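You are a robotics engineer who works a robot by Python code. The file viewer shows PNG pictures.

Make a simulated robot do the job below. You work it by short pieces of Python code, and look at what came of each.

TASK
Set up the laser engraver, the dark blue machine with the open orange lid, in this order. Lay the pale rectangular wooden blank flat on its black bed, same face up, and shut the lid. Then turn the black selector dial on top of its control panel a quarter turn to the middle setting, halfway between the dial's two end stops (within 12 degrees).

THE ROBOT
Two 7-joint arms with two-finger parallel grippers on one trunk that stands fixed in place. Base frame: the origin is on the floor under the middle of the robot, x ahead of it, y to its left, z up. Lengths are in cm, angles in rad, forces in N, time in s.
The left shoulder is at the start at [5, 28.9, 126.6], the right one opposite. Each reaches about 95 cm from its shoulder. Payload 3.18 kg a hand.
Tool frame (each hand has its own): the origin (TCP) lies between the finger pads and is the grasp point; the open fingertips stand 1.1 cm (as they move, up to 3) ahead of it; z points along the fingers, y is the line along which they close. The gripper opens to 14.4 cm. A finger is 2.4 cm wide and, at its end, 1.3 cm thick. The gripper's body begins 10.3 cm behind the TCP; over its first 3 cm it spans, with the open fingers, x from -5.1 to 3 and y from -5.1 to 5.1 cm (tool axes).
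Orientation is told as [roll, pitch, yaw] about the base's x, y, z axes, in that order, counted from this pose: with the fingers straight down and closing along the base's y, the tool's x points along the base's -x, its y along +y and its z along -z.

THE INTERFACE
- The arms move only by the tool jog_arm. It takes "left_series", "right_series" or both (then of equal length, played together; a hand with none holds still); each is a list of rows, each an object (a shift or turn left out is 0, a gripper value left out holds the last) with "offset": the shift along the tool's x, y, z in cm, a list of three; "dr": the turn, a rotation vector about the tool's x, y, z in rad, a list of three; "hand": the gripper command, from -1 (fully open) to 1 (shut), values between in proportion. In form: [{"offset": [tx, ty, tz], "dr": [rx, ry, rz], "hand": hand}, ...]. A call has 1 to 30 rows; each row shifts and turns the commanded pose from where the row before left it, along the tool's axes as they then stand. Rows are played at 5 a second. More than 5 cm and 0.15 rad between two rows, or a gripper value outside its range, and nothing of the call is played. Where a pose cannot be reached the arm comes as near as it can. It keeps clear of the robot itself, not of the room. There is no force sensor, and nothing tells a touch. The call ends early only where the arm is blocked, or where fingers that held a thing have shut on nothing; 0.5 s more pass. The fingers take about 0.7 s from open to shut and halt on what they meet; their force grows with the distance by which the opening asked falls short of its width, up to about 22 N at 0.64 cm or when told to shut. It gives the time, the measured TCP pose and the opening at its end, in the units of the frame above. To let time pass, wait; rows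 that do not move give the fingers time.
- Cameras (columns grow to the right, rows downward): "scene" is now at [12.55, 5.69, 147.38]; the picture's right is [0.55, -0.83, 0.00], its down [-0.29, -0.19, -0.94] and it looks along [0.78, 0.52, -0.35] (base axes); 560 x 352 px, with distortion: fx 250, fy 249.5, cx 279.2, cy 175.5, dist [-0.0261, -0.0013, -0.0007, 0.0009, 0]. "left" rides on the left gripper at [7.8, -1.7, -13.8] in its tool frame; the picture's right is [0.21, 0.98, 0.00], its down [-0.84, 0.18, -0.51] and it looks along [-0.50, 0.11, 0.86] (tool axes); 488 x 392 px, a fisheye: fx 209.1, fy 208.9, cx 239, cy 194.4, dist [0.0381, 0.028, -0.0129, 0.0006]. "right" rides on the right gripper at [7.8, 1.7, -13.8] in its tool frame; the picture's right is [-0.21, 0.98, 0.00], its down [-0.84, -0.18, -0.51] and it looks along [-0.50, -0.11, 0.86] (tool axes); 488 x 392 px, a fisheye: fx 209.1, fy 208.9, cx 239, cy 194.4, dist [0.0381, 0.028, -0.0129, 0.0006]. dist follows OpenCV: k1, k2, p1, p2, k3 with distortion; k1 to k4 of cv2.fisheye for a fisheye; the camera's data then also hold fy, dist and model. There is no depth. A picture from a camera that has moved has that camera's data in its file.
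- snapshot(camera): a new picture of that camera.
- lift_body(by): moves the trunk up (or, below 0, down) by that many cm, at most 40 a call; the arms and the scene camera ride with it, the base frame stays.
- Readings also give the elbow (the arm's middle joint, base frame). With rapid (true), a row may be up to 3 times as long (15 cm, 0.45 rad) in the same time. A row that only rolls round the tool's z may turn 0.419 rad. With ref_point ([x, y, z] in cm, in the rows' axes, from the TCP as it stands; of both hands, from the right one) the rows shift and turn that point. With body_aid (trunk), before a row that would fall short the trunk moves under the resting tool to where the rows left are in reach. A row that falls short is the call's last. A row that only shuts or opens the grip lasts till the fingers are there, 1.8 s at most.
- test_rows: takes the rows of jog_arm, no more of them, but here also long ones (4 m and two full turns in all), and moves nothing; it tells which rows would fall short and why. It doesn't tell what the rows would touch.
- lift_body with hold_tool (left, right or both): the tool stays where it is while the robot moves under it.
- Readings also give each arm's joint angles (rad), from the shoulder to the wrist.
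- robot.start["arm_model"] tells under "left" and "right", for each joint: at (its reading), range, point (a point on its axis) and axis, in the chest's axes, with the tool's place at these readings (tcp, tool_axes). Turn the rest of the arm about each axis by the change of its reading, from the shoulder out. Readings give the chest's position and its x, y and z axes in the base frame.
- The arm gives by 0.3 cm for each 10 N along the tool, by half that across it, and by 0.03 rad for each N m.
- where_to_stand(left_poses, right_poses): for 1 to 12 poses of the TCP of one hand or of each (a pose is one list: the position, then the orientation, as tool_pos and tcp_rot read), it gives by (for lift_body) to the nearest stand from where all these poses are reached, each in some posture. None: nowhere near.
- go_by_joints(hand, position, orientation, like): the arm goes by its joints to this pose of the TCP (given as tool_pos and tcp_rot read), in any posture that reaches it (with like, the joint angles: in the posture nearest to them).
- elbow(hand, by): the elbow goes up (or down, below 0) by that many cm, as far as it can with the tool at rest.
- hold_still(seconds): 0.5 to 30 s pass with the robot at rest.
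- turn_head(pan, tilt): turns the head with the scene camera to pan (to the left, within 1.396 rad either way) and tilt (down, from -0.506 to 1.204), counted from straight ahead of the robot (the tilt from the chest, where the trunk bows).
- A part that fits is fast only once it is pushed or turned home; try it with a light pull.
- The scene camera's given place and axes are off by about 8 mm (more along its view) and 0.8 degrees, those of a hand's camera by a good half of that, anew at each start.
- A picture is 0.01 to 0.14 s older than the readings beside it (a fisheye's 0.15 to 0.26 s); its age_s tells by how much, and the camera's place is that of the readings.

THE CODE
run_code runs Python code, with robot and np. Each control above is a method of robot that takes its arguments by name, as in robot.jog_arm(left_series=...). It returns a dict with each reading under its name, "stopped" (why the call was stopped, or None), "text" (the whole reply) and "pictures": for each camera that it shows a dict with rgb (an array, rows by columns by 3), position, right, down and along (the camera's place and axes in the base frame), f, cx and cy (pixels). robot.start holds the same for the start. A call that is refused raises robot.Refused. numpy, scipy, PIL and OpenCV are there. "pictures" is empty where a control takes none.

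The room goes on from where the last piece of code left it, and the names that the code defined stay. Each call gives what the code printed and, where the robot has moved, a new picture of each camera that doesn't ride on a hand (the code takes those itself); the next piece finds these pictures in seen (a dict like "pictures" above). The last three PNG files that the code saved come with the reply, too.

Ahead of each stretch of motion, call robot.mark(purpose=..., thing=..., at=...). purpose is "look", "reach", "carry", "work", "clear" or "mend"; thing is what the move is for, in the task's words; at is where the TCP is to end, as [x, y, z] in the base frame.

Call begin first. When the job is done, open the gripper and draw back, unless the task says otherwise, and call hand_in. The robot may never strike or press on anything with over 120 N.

Request:
begin()

```text
The code runs in /workdir/runs/start0.
clock: 0.0
left_tool_pos: [45.11, 28.89, 152.86]
left_tcp_rot: [0.0, 0.0, 0.001]
left_width: 14.4
left_joint angles: [2.836, 0.291, -2.485, 0.955, -1.766, 2.861, 2.206]
left_elbow: [18.17, 37.55, 159.58]
right_tool_pos: [45.27, -28.82, 145.53]
right_tcp_rot: [0.002, 0.001, 0.0]
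right_width: 14.35
right_joint angles: [2.58, 0.595, -1.883, 1.293, -2.119, 2.852, 2.608]
right_elbow: [22.95, -46.75, 152.66]
trunk travel left (down, up): [-34.5, 2.5]
chest position: [2.98, 0.08, 126.57]
chest axes: [[1.0, 0.0, 0.0005], [0.0, 1.0, 0.0], [-0.0005, 0.0, 1.0]]
head pan, tilt: [0.586, 0.356]
at 0 s; pictures: scene
```

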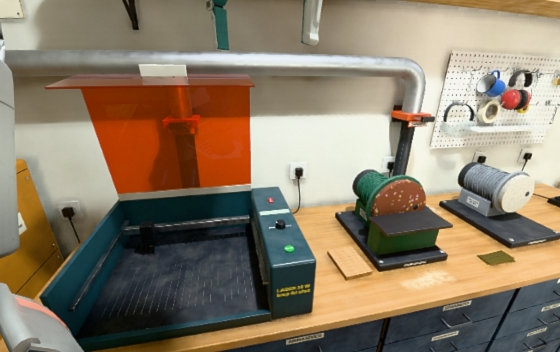

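```python
import json, cv2
from PIL import Image
s=robot.start
print({k:v for k,v in s.items() if k not in('pictures','text')})
for c in ['scene','left','right']:
    r=robot.snapshot(camera=c)
    p=r['pictures'][c]
    print(c,{k:v for k,v in p.items() if k!='rgb'})
    Image.fromarray(p['rgb']).resize((p['rgb'].shape[1]*3,p['rgb'].shape[0]*3),Image.LANCZOS).save(f'{c}0.png')
    globals()['p0_'+c]=p
```

```text
{'stopped': None, 'clock': 0.0, 'left_tool_pos': [45.11, 28.89, 152.86], 'left_tcp_rot': [0.0, 0.0, 0.001], 'left_width': 14.4, 'left_joint angles': [2.836, 0.291, -2.485, 0.955, -1.766, 2.861, 2.206], 'left_elbow': [18.17, 37.55, 159.58], 'right_tool_pos': [45.27, -28.82, 145.53], 'right_tcp_rot': [0.002, 0.001, 0.0], 'right_width': 14.35, 'right_joint angles': [2.58, 0.595, -1.883, 1.293, -2.119, 2.852, 2.608], 'right_elbow': [22.95, -46.75, 152.66], 'trunk travel left (down, up)': [-34.5, 2.5], 'chest position': [2.98, 0.08, 126.57], 'chest axes': [[1.0, 0.0, 0.0005], [0.0, 1.0, 0.0], [-0.0005, 0.0, 1.0]], 'head pan, tilt': [0.586, 0.356], 'arm_model': {'left': {'at': [2.83546, 0.29182, -2.48517, 0.954, -1.76627, 2.8599, 2.20645], 'range': [[-1.15192, 2.96706], [-0.40143, 2.56563], [-2.56563, 2.56563], [0.03491, 2.51327], [-2.86234, 2.86234], [-2.86234, 2.86234], [-3.00197, 3.00197]], 'point': [[2.0, 21.56, 0.0], [2.0, 28.86, 0.0], [5.15, 32.0, 9.97], [15.04, 37.5, 33.02], [23.19, 35.95, 40.53], [42.07, 28.86, 51.27], [42.07, 28.86, 45.77]], 'axis': [[0.0, -1.0, 0.0], [-0.9535, 0.0, 0.3014], [-0.2887, -0.2877, -0.9132], [0.5133, 0.7587, -0.4013], [-0.8263, 0.3104, -0.4701], [-0.6968, 0.5142, 0.5002], [0.0001, 0.0002, 1.0]], 'slides': [False, False, False, False, False, False, False], 'tcp': [42.07, 28.86, 26.17], 'tool_axes': [[-1.0, -0.0001, 0.0001], [-0.0001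, 1.0, -0.0002], [-0.0001, -0.0002, -1.0]]}, 'right': {'at': [2.57925, 0.59498, -1.88356, 1.29277, -2.11848, 2.85152, 2.6077], 'range': [[-1.15192, 2.96706], [-0.40143, 2.56563], [-2.56563, 2.56563], [0.03491, 2.51327], [-2.86234, 2.86234], [-2.86234, 2.86234], [-3.00197, 3.00197]], 'point': [[2.0, -21.56, 0.0], [2.0, -28.86, 0.0], [6.82, -34.98, 7.65], [19.78, -46.8, 26.4], [27.57, -42.67, 33.29], [42.31, -28.87, 43.99], [42.31, -28.87, 38.49]], 'axis': [[0.0, -1.0, 0.0], [0.846, 0.0, -0.5332], [0.4416, -0.5606, 0.7006], [-0.7129, 0.2549, 0.6533], [0.645, 0.6038, 0.4683], [0.4407, 0.7454, -0.5001], [-0.0002, 0.0002, -1.0]], 'slides': [False, False, False, False, False, False, False], 'tcp': [42.3, -28.87, 18.89], 'tool_axes': [[-1.0, 0.0002, 0.0002], [0.0002, 1.0, 0.0002], [-0.0002, 0.0002, -1.0]]}}}
scene {'position': array([ 12.55,   5.69, 147.38]), 'right': array([ 0.5535, -0.8329,  0.    ]), 'down': array([-0.2898, -0.1926, -0.9375]), 'along': array([ 0.7808,  0.5189, -0.348 ]), 'f': 250.0, 'cx': 279.2, 'cy': 175.5, 'fy': 249.5, 'dist': array([-0.0261, -0.0013, -0.0007,  0.0009,  0.    ]), 'model': 'radial', 'age_s': 0.053}
left {'position': array([ 37.17,  27.08, 166.67]), 'right': array([-0.2102,  0.9777, -0.0011]), 'down': array([0.8418, 0.1815, 0.5084]), 'along': array([ 0.4972,  0.106 , -0.8612]), 'f': 209.1, 'cx': 239.0, 'cy': 194.4, 'fy': 208.9, 'dist': array([ 0.0381,  0.028 , -0.0129,  0.0006]), 'model': 'fisheye', 'age_s': 0.19}
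right {'position': array([ 37.46, -27.12, 159.22]), 'right': array([2.093e-01, 9.778e-01, 1.000e-04]), 'down': array([ 0.8422, -0.1803,  0.5081]), 'along': array([ 0.4969, -0.1063, -0.8613]), 'f': 209.1, 'cx': 239.0, 'cy': 194.4, 'fy': 208.9, 'dist': array([ 0.0381,  0.028 , -0.0129,  0.0006]), 'model': 'fisheye', 'age_s': 0.234}
at 0 s; pictures: scene0.png, left0.png, right0.png
```

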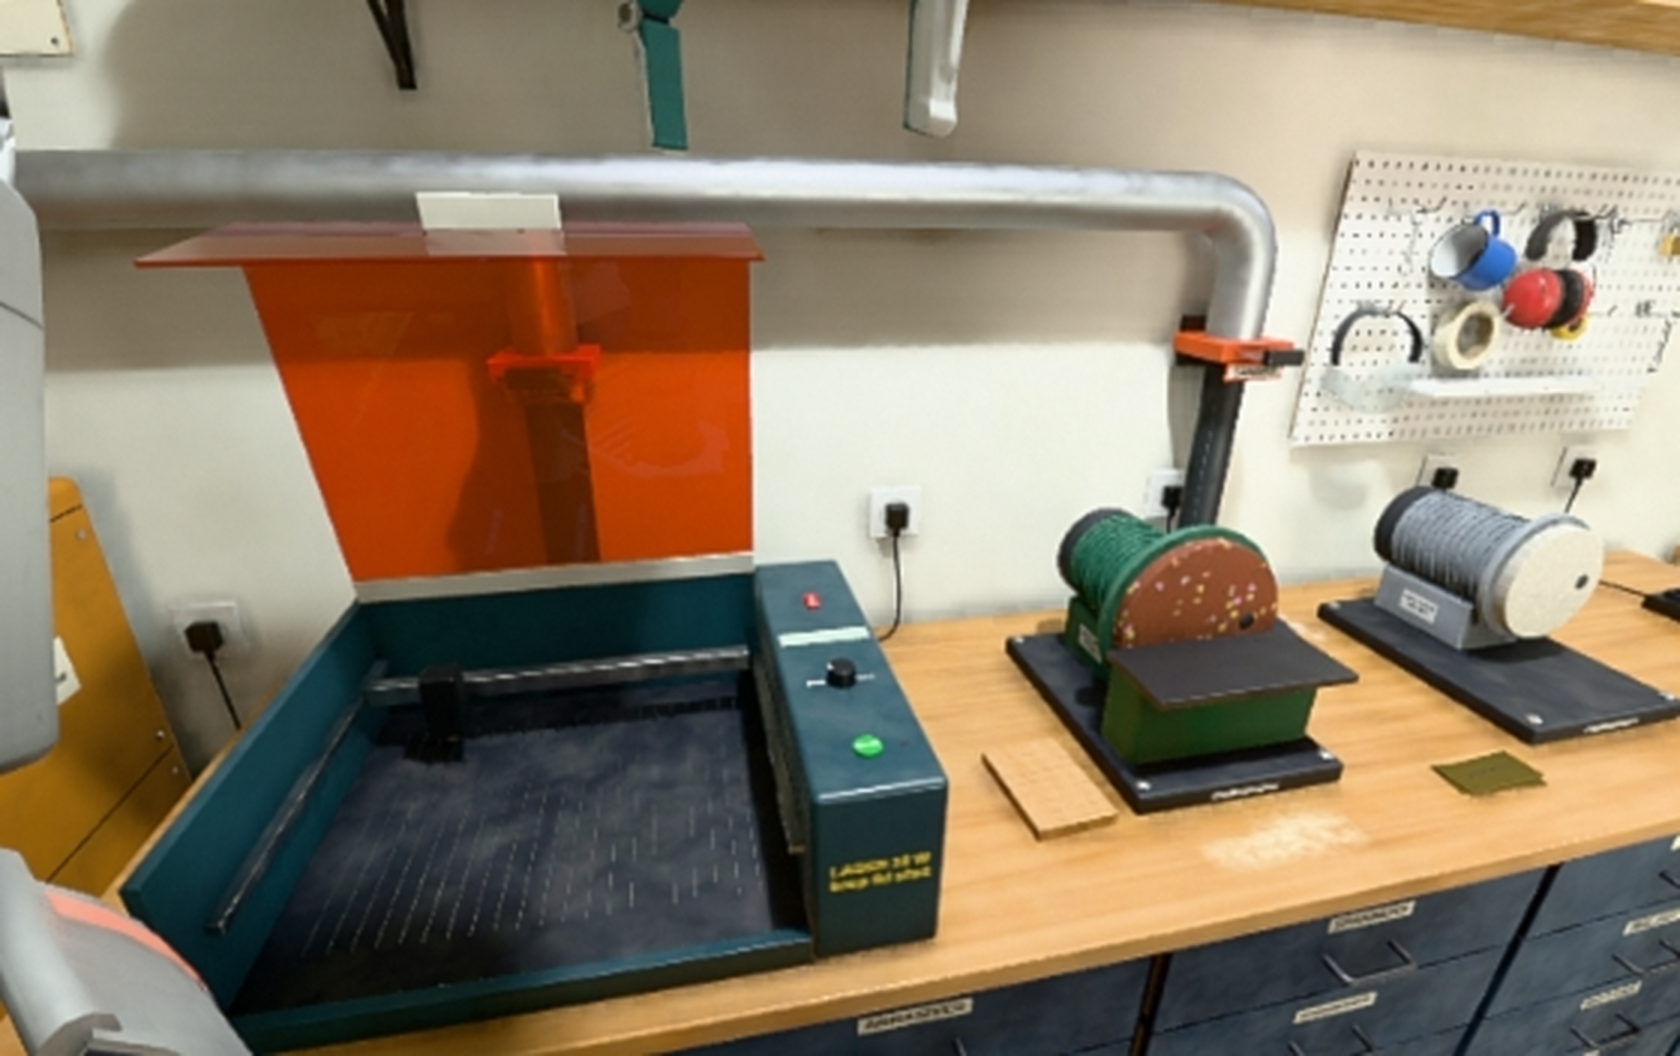

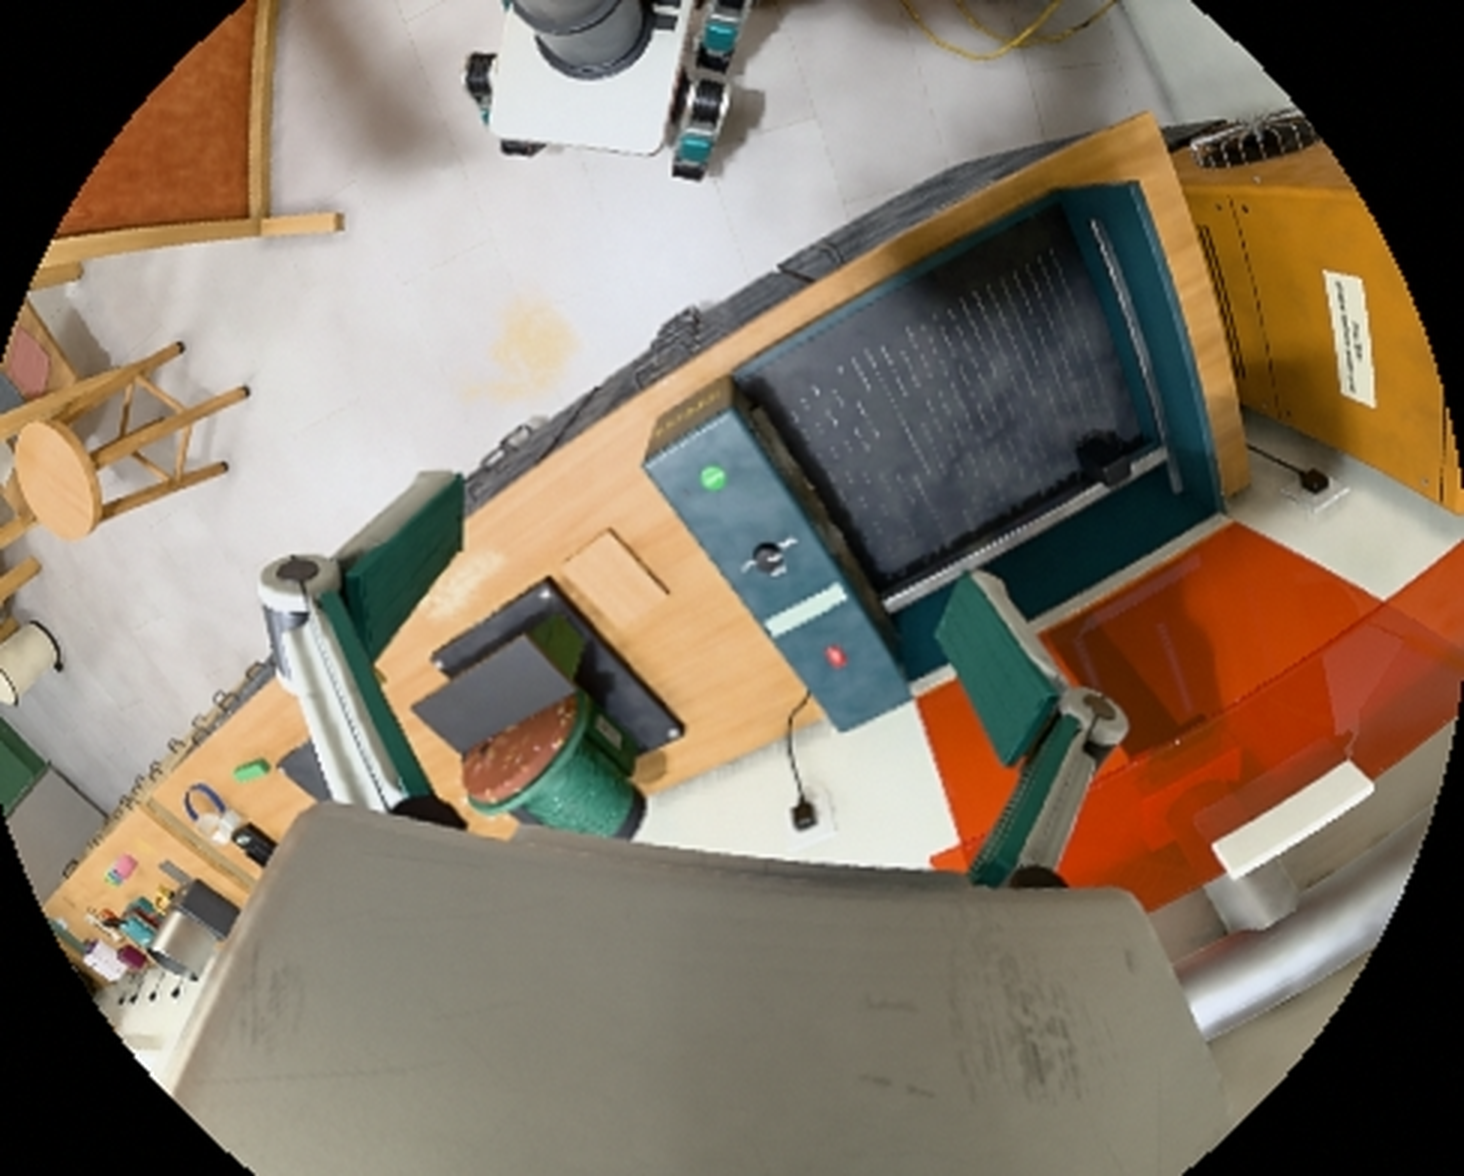

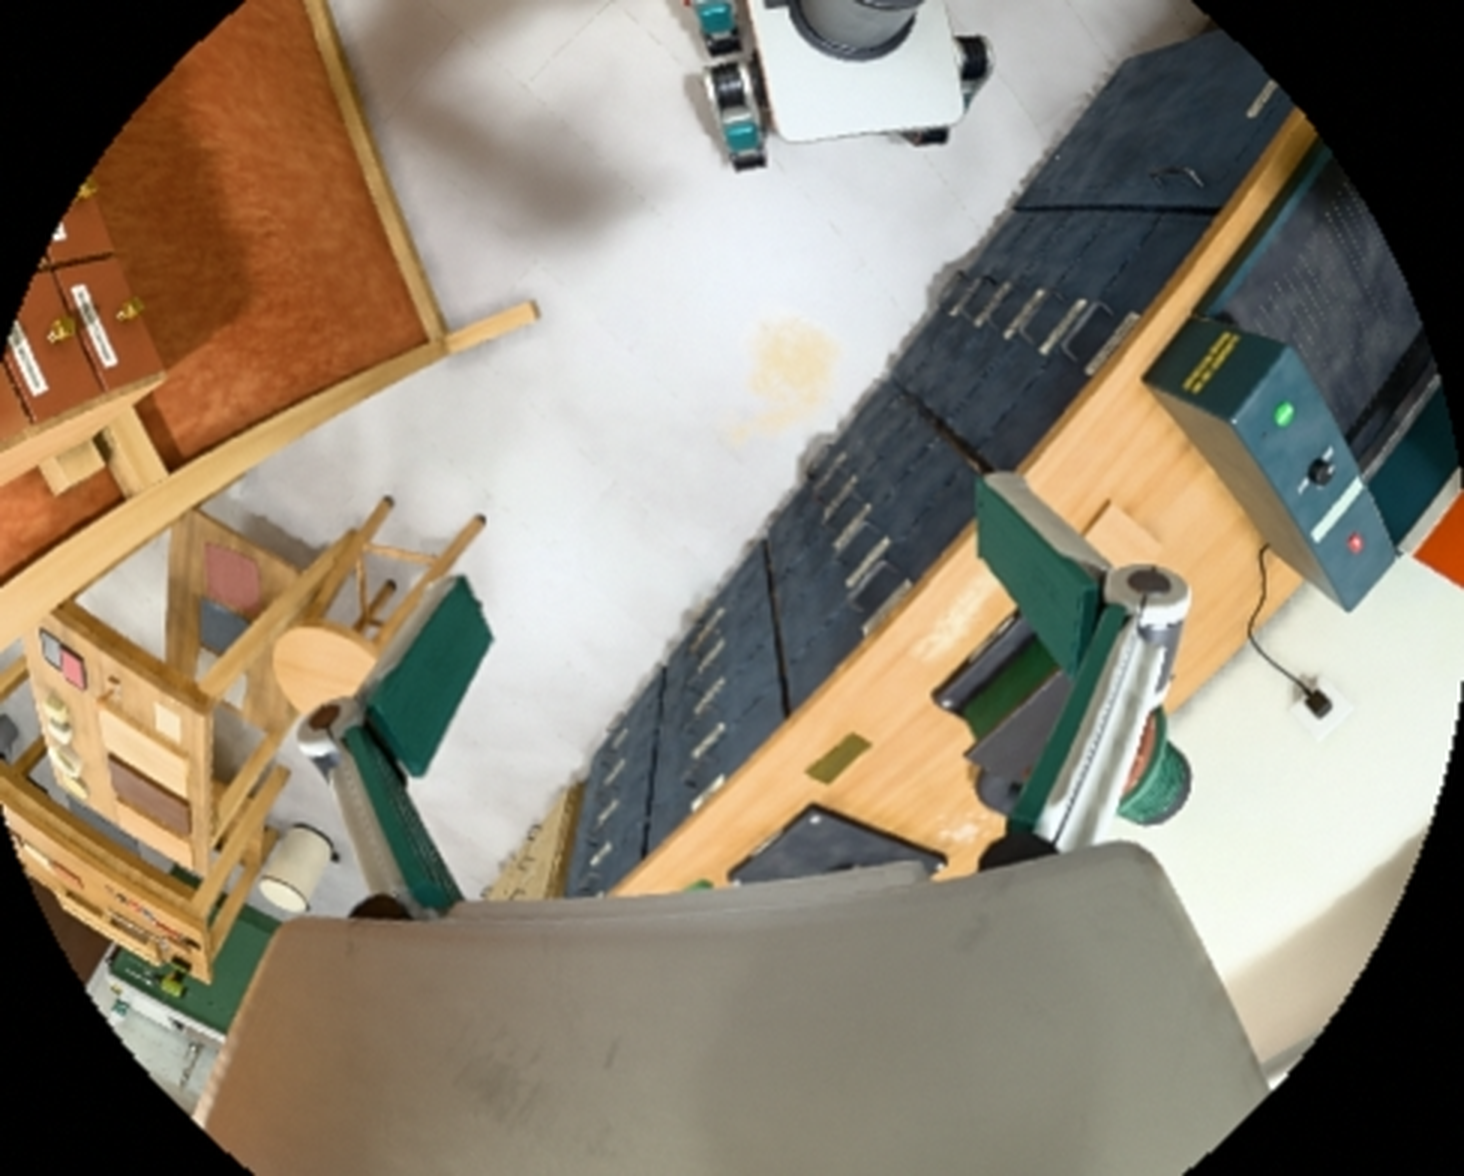

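```python
from scipy.spatial.transform import Rotation as Rot
from PIL import ImageDraw
np.set_printoptions(precision=3,suppress=True)
def Kof(p): return np.array([[p['f'],0,p['cx']],[0,p['fy'],p['cy']],[0,0,1.]])
def Rof(p): return np.stack([p['right'],p['down'],p['along']],1)
def ray(p,u,v):
    pt=np.array([[[u,v]]],float)
    if p['model']=='fisheye':
        x=(u-p['cx'])/p['f']; y=(v-p['cy'])/p['fy']; td=np.hypot(x,y); k=p['dist']; t=td
        for _ in range(30):
            f=t*(1+k[0]*t**2+k[1]*t**4+k[2]*t**6+k[3]*t**8)-td
            t-=f/(1+3*k[0]*t**2+5*k[1]*t**4+7*k[2]*t**6+9*k[3]*t**8)
        d=np.array([np.sin(t)*x/td,np.sin(t)*y/td,np.cos(t)])
    else:
        n=cv2.undistortPoints(pt,Kof(p),np.array(p['dist'],float))[0,0]; d=np.array([n[0],n[1],1])
    d=Rof(p)@d
    return np.array(p['position'],float),d/np.linalg.norm(d)
def proj(p,X):
    X=np.atleast_2d(np.array(X,float)); c=(X-p['position'])@Rof(p)
    if p['model']=='fisheye':
        r=np.hypot(c[:,0],c[:,1]); t=np.arctan2(r,c[:,2]); k=p['dist']
        td=t*(1+k[0]*t**2+k[1]*t**4+k[2]*t**6+k[3]*t**8)
        return np.stack([p['cx']+p['f']*td*c[:,0]/r,p['cy']+p['fy']*td*c[:,1]/r],1)
    return cv2.projectPoints(c,np.zeros(3),np.zeros(3),Kof(p),np.array(p['dist'],float))[0][:,0]
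def tri(obs):
    A=np.zeros((3,3));b=np.zeros(3);rs=[]
    for p,u,v in obs:
        o,d=ray(p,u,v);M=np.eye(3)-np.outer(d,d);A+=M;b+=M@o;rs.append((o,M))
    X=np.linalg.solve(A,b)
    return X,[round(float(np.linalg.norm(M@(X-o))),2) for o,M in rs]
def onz(p,u,v,z):
    o,d=ray(p,u,v);return o+d*(z-o[2])/d[2]
def crop(p,x0,y0,x1,y1,s,name,pts=None,grid=10):
    im=Image.fromarray(p['rgb']).crop((x0,y0,x1,y1)).resize(((x1-x0)*s,(y1-y0)*s),Image.BICUBIC)
    d=ImageDraw.Draw(im)
    if grid:
        for x in range((x0//grid+1)*grid,x1,grid):
            X=(x-x0+.5)*s; d.line([X,0,X,8],fill='yellow'); d.text((X+2,8),str(x),fill='yellow')
            for y in range((y0//grid+1)*grid,y1,grid):
                Y=(y-y0+.5)*s; d.ellipse([X-1,Y-1,X+1,Y+1],fill='cyan')
        for y in range((y0//grid+1)*grid,y1,grid):
            Y=(y-y0+.5)*s; d.line([0,Y,8,Y],fill='yellow'); d.text((10,Y-5),str(y),fill='yellow')
    if pts is not None:
        for u,v in proj(p,pts):
            X=(u-x0+.5)*s;Y=(v-y0+.5)*s; d.ellipse([X-3,Y-3,X+3,Y+3],outline='magenta')
    im.save(name)
S,L,Rr=p0_scene,p0_left,p0_right
crop(S,230,170,390,330,7,'a.png')
crop(L,170,110,320,260,7,'b.png')
crop(Rr,350,90,480,220,8,'c.png')
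```

```text
at 0 s; pictures: a.png, b.png, c.png
```

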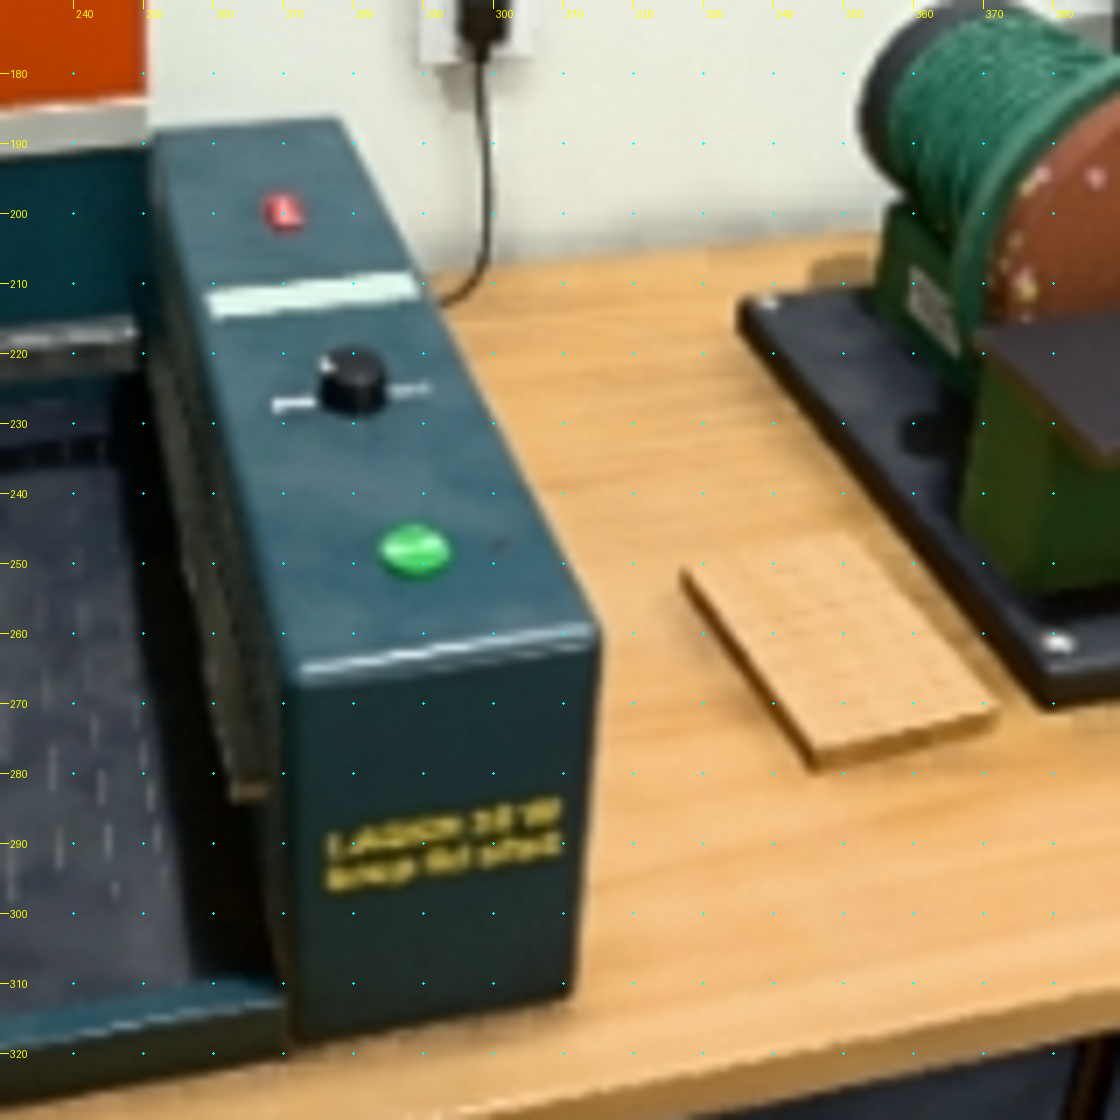

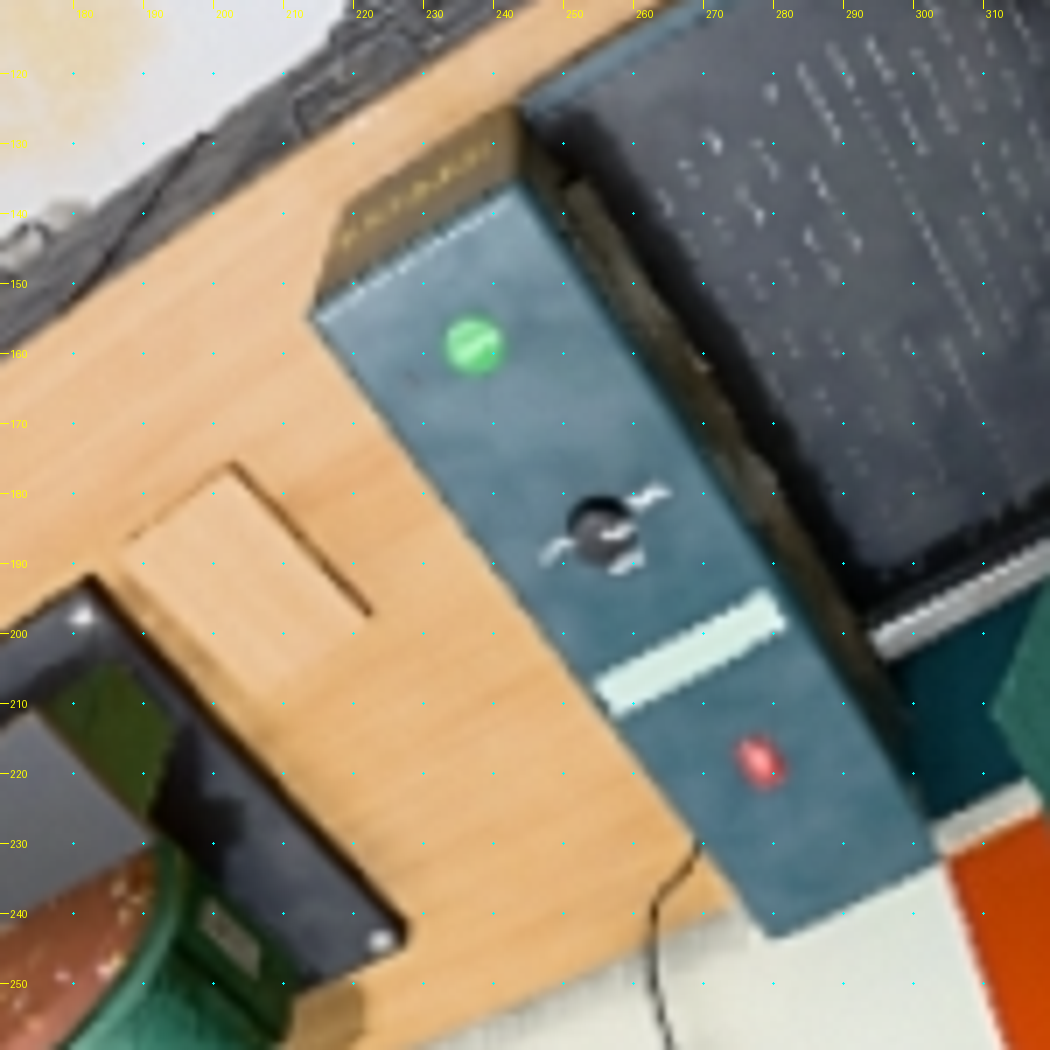

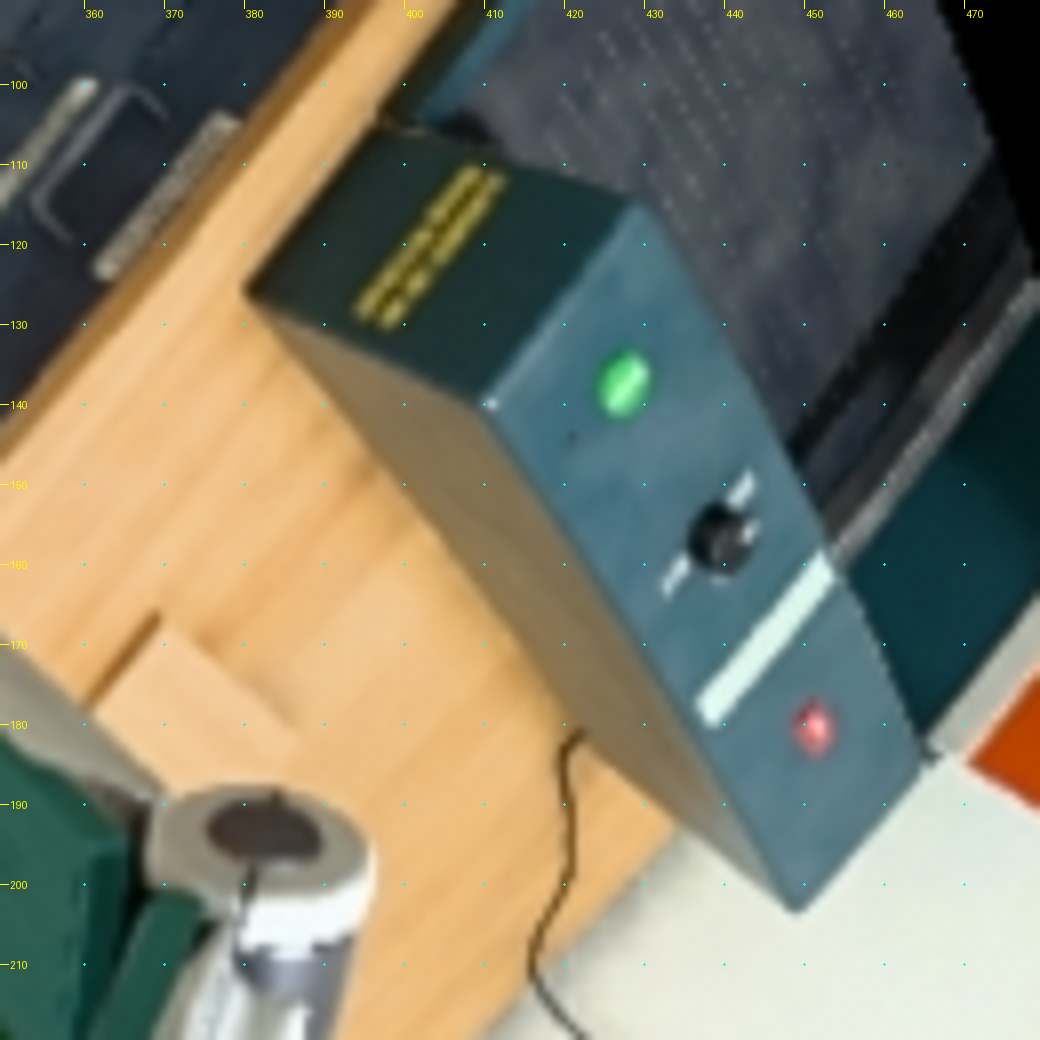

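```python
def cv(p,x0,y0,s): return lambda X,Y:(p,X/s+x0-.5,Y/s+y0-.5)
a=cv(S,230,170,7);b=cv(L,170,110,7);c=cv(Rr,350,90,8)
obs={'green':[a(414,549),b(474,345),c(625,384)],
'red':[a(283,211),b(760,762),c(814,728)],
'dialtop':[a(353,366),b(602,537),c(728,543)],
'panFR':[a(601,630),b(309,319),c(484,408)],
'panFL':[a(290,677),b(519,182),c(640,200)],
'panBR':[a(341,118),b(775,942),c(797,915)],
'panBL':[a(153,131),b(944,861),c(925,762)],
'panFRbot':[a(574,997),b(343,205),c(245,290)],
'panFLbot':[a(293,1046),b(512,103),c(380,120)],
'blankFL':[a(815,752),b(229,465),c(163,622)],
'blankBL':[a(686,567),b(368,614),c(300,737)],
'blankFR':[a(997,707),b(118,547)],
'blankBR':[a(848,531),b(262,697)],
'screw1':[a(1056,641),b(83,615)],
'screw2':[a(768,301),b(380,940)],
}
P={}
for k,o in obs.items():
    P[k],e=tri(o);print(k,P[k],e)
crop(S,30,50,270,210,5,'a.png')
crop(L,290,150,488,330,6,'b.png')
crop(S,20,180,280,352,5,'c.png')
```

```text
green [ 59.701  32.216 106.275] [1.76, 0.91, 0.97]
red [ 78.875  51.486 106.859] [2.28, 1.04, 1.36]
dialtop [ 67.285  39.823 107.551] [1.97, 0.91, 1.18]
panFR [ 60.352  24.837 105.42 ] [1.7, 0.89, 0.95]
panFL [ 52.161  32.58  105.568] [1.71, 0.91, 0.92]
panBR [ 92.117  56.875 105.993] [2.29, 1.0, 1.41]
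panBL [ 83.659  64.207 106.482] [2.23, 0.94, 1.36]
panFRbot [59.959 24.717 87.866] [1.79, 0.92, 0.97]
panFLbot [52.136 32.629 87.999] [1.78, 0.99, 0.88]
blankFL [76.959 20.8   88.582] [2.19, 1.0, 1.3]
blankBL [85.232 30.676 89.201] [2.37, 1.0, 1.48]
blankFR [80.255 15.26  93.379] [0.9, 0.9]
blankBR [88.616 24.918 93.762] [0.86, 0.86]
screw1 [84.36  13.848 94.825] [0.95, 0.95]
screw2 [103.858  35.136  96.932] [1.01, 1.01]
at 0 s; pictures: a.png, b.png, c.png
```

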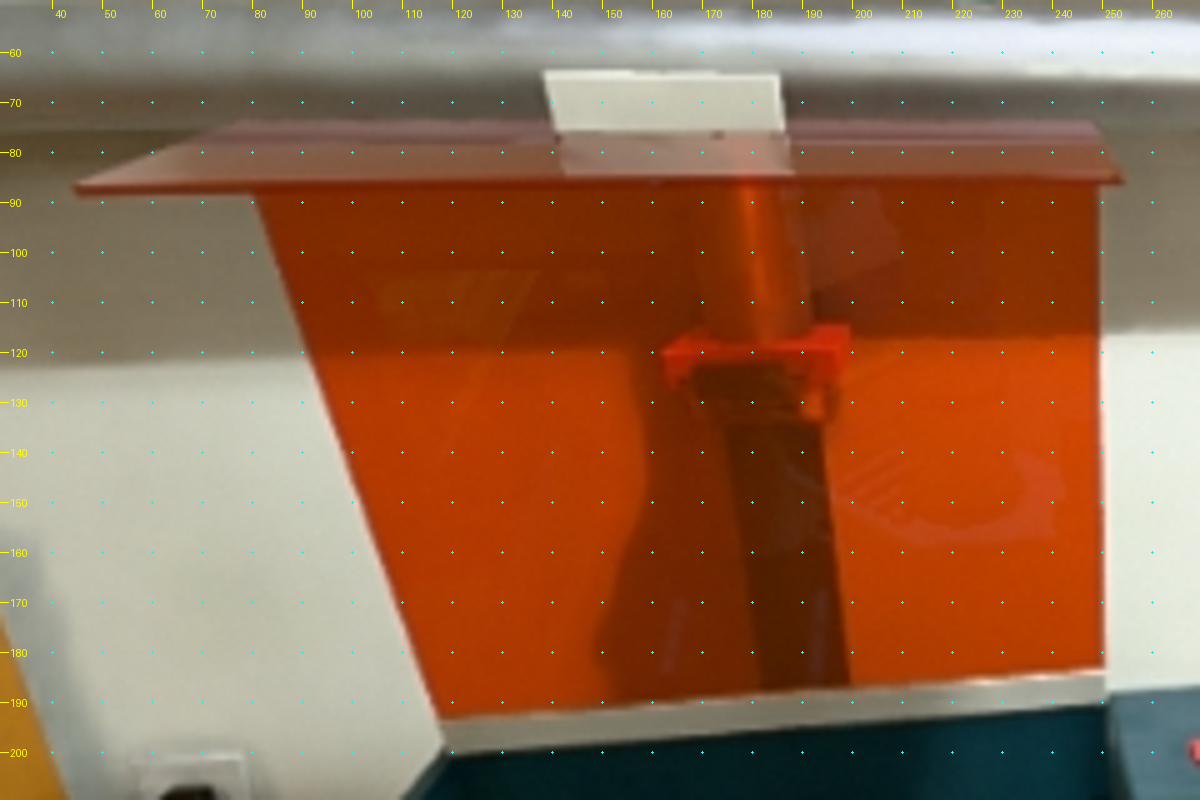

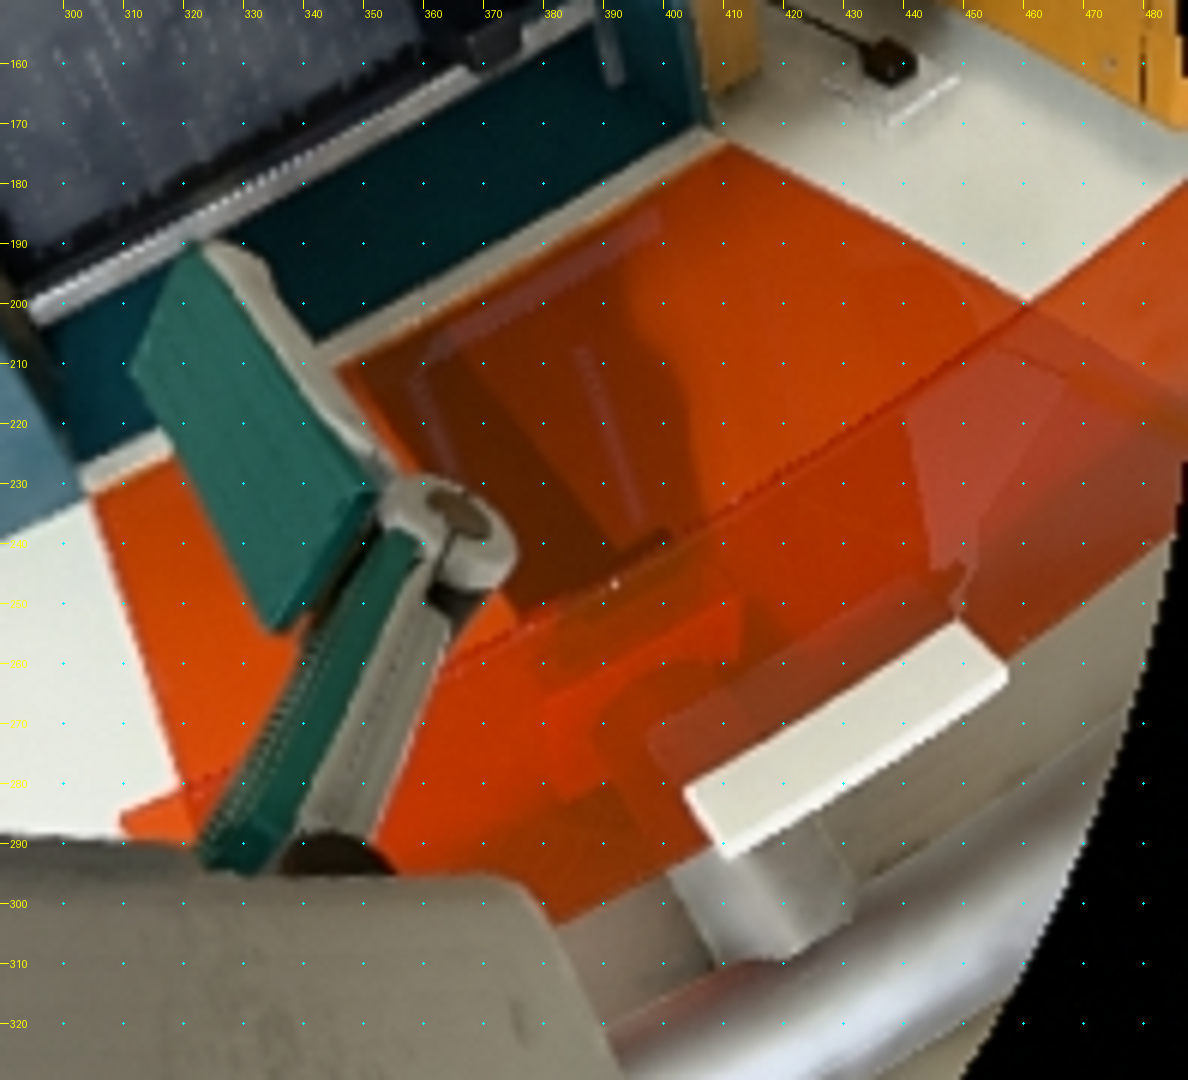

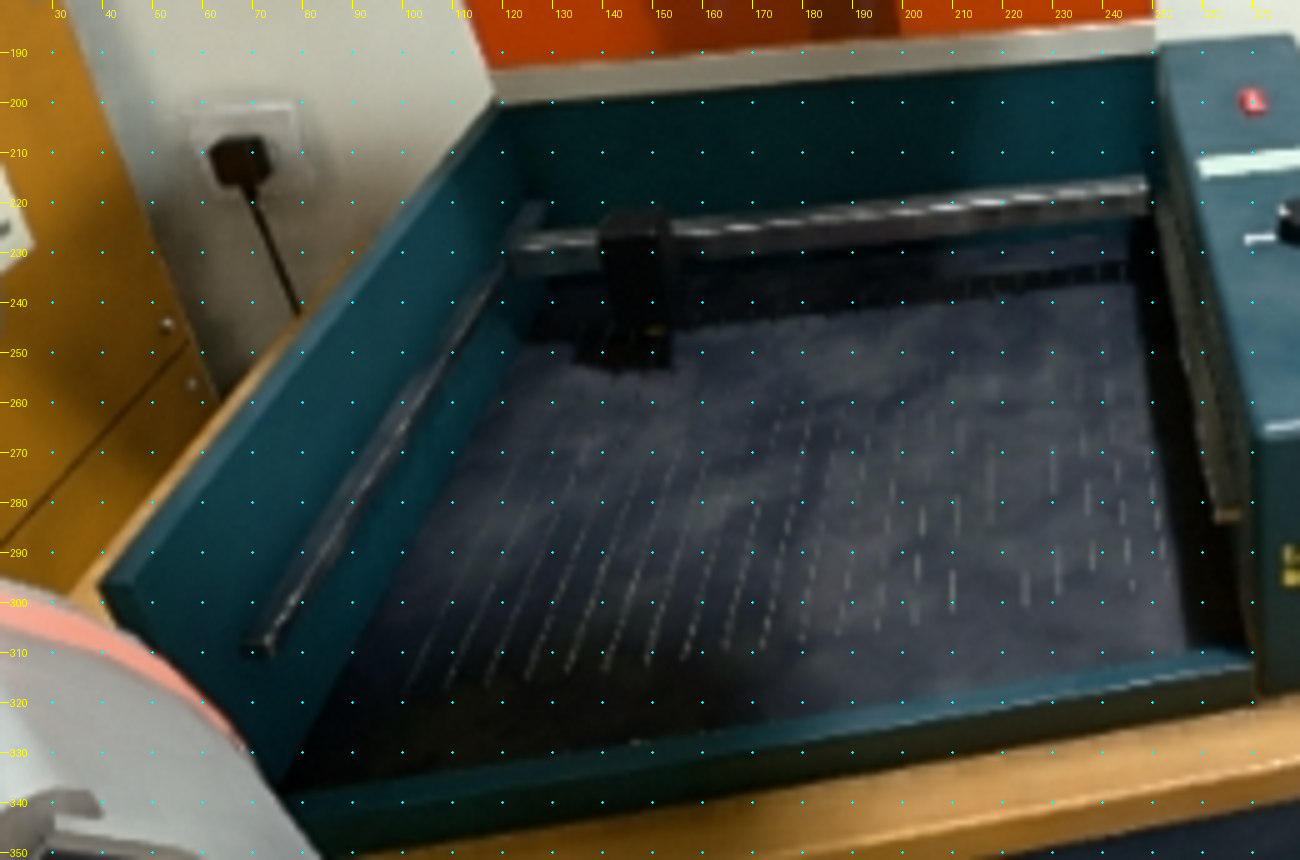

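```python
crop(L,270,25,460,215,6,'a.png')
crop(L,60,130,240,310,6,'b.png')
crop(Rr,230,150,470,310,5,'c.png')
```

```text
at 0 s; pictures: a.png, b.png, c.png
```

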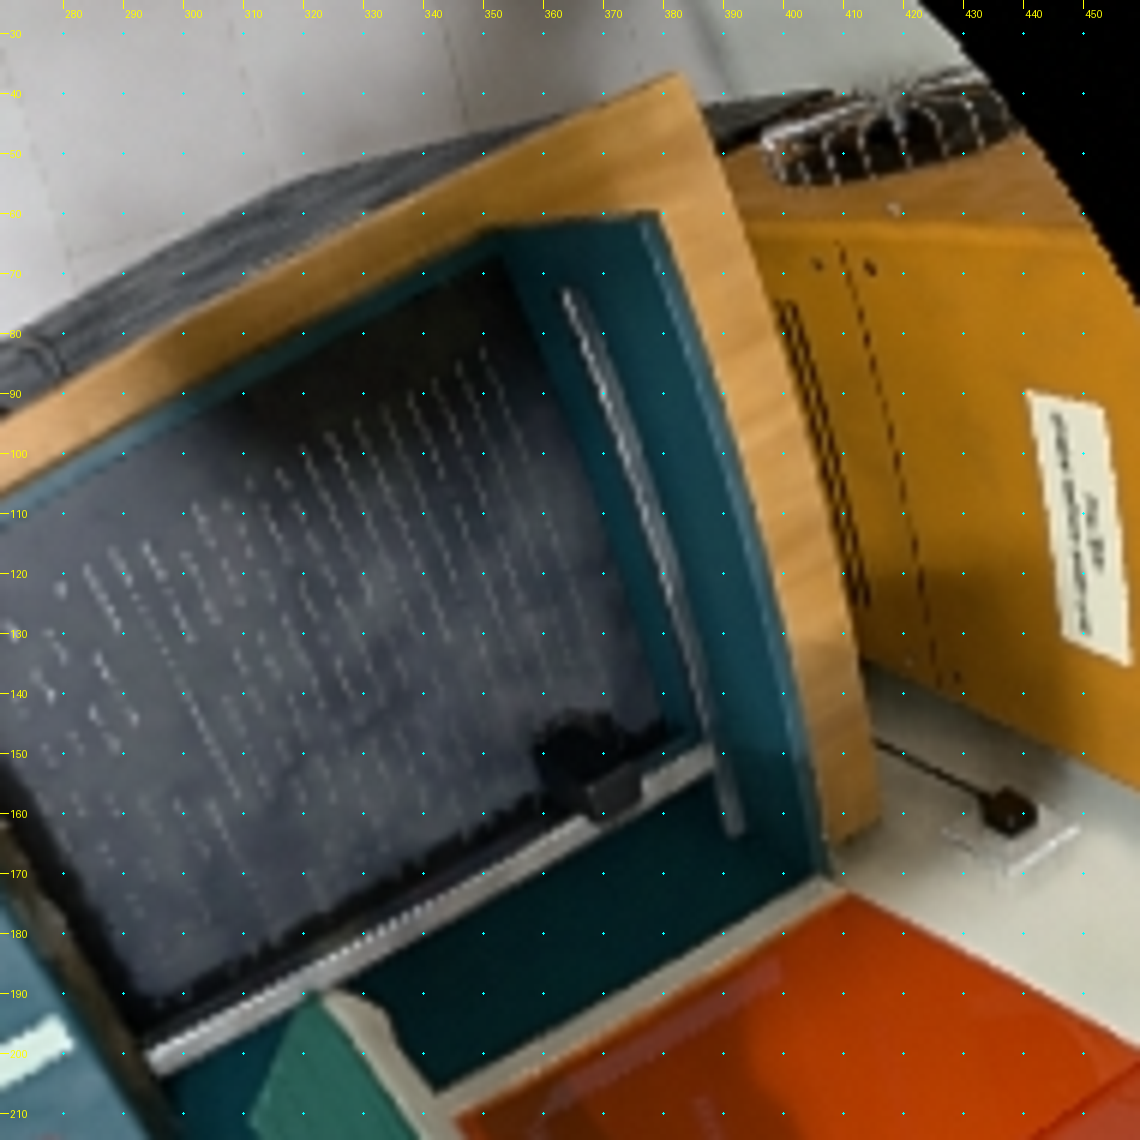

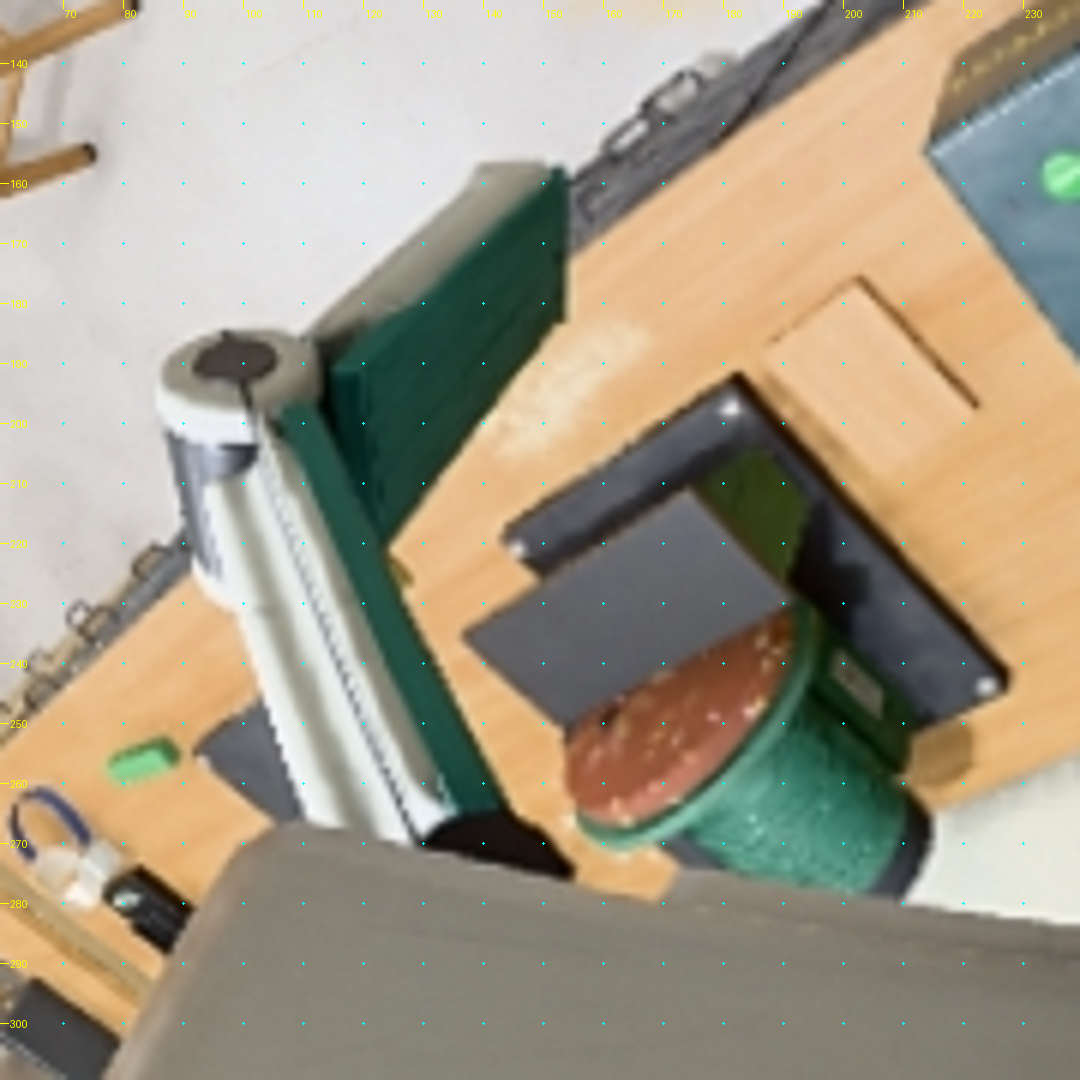

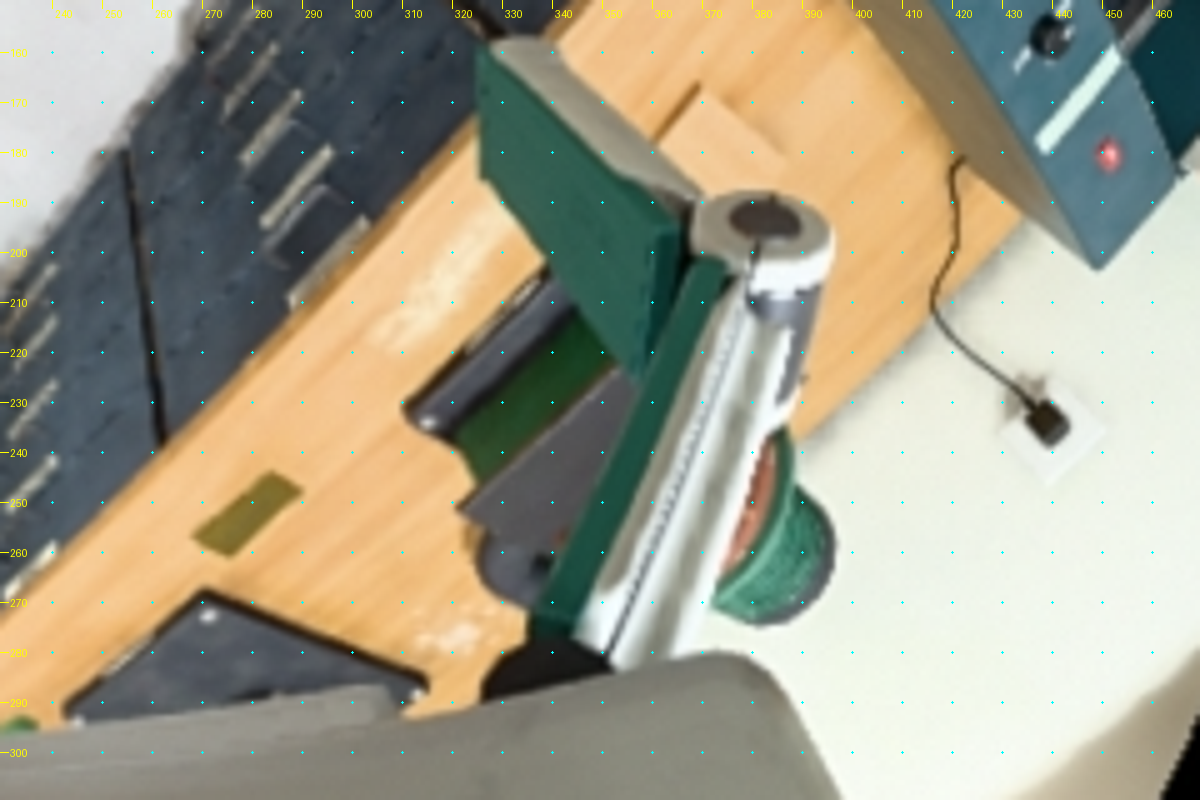

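```python
crop(S,280,140,560,310,5,'d.png')
crop(S,190,0,340,70,8,'e.png')
```

```text
at 0 s; pictures: d.png, e.png
```

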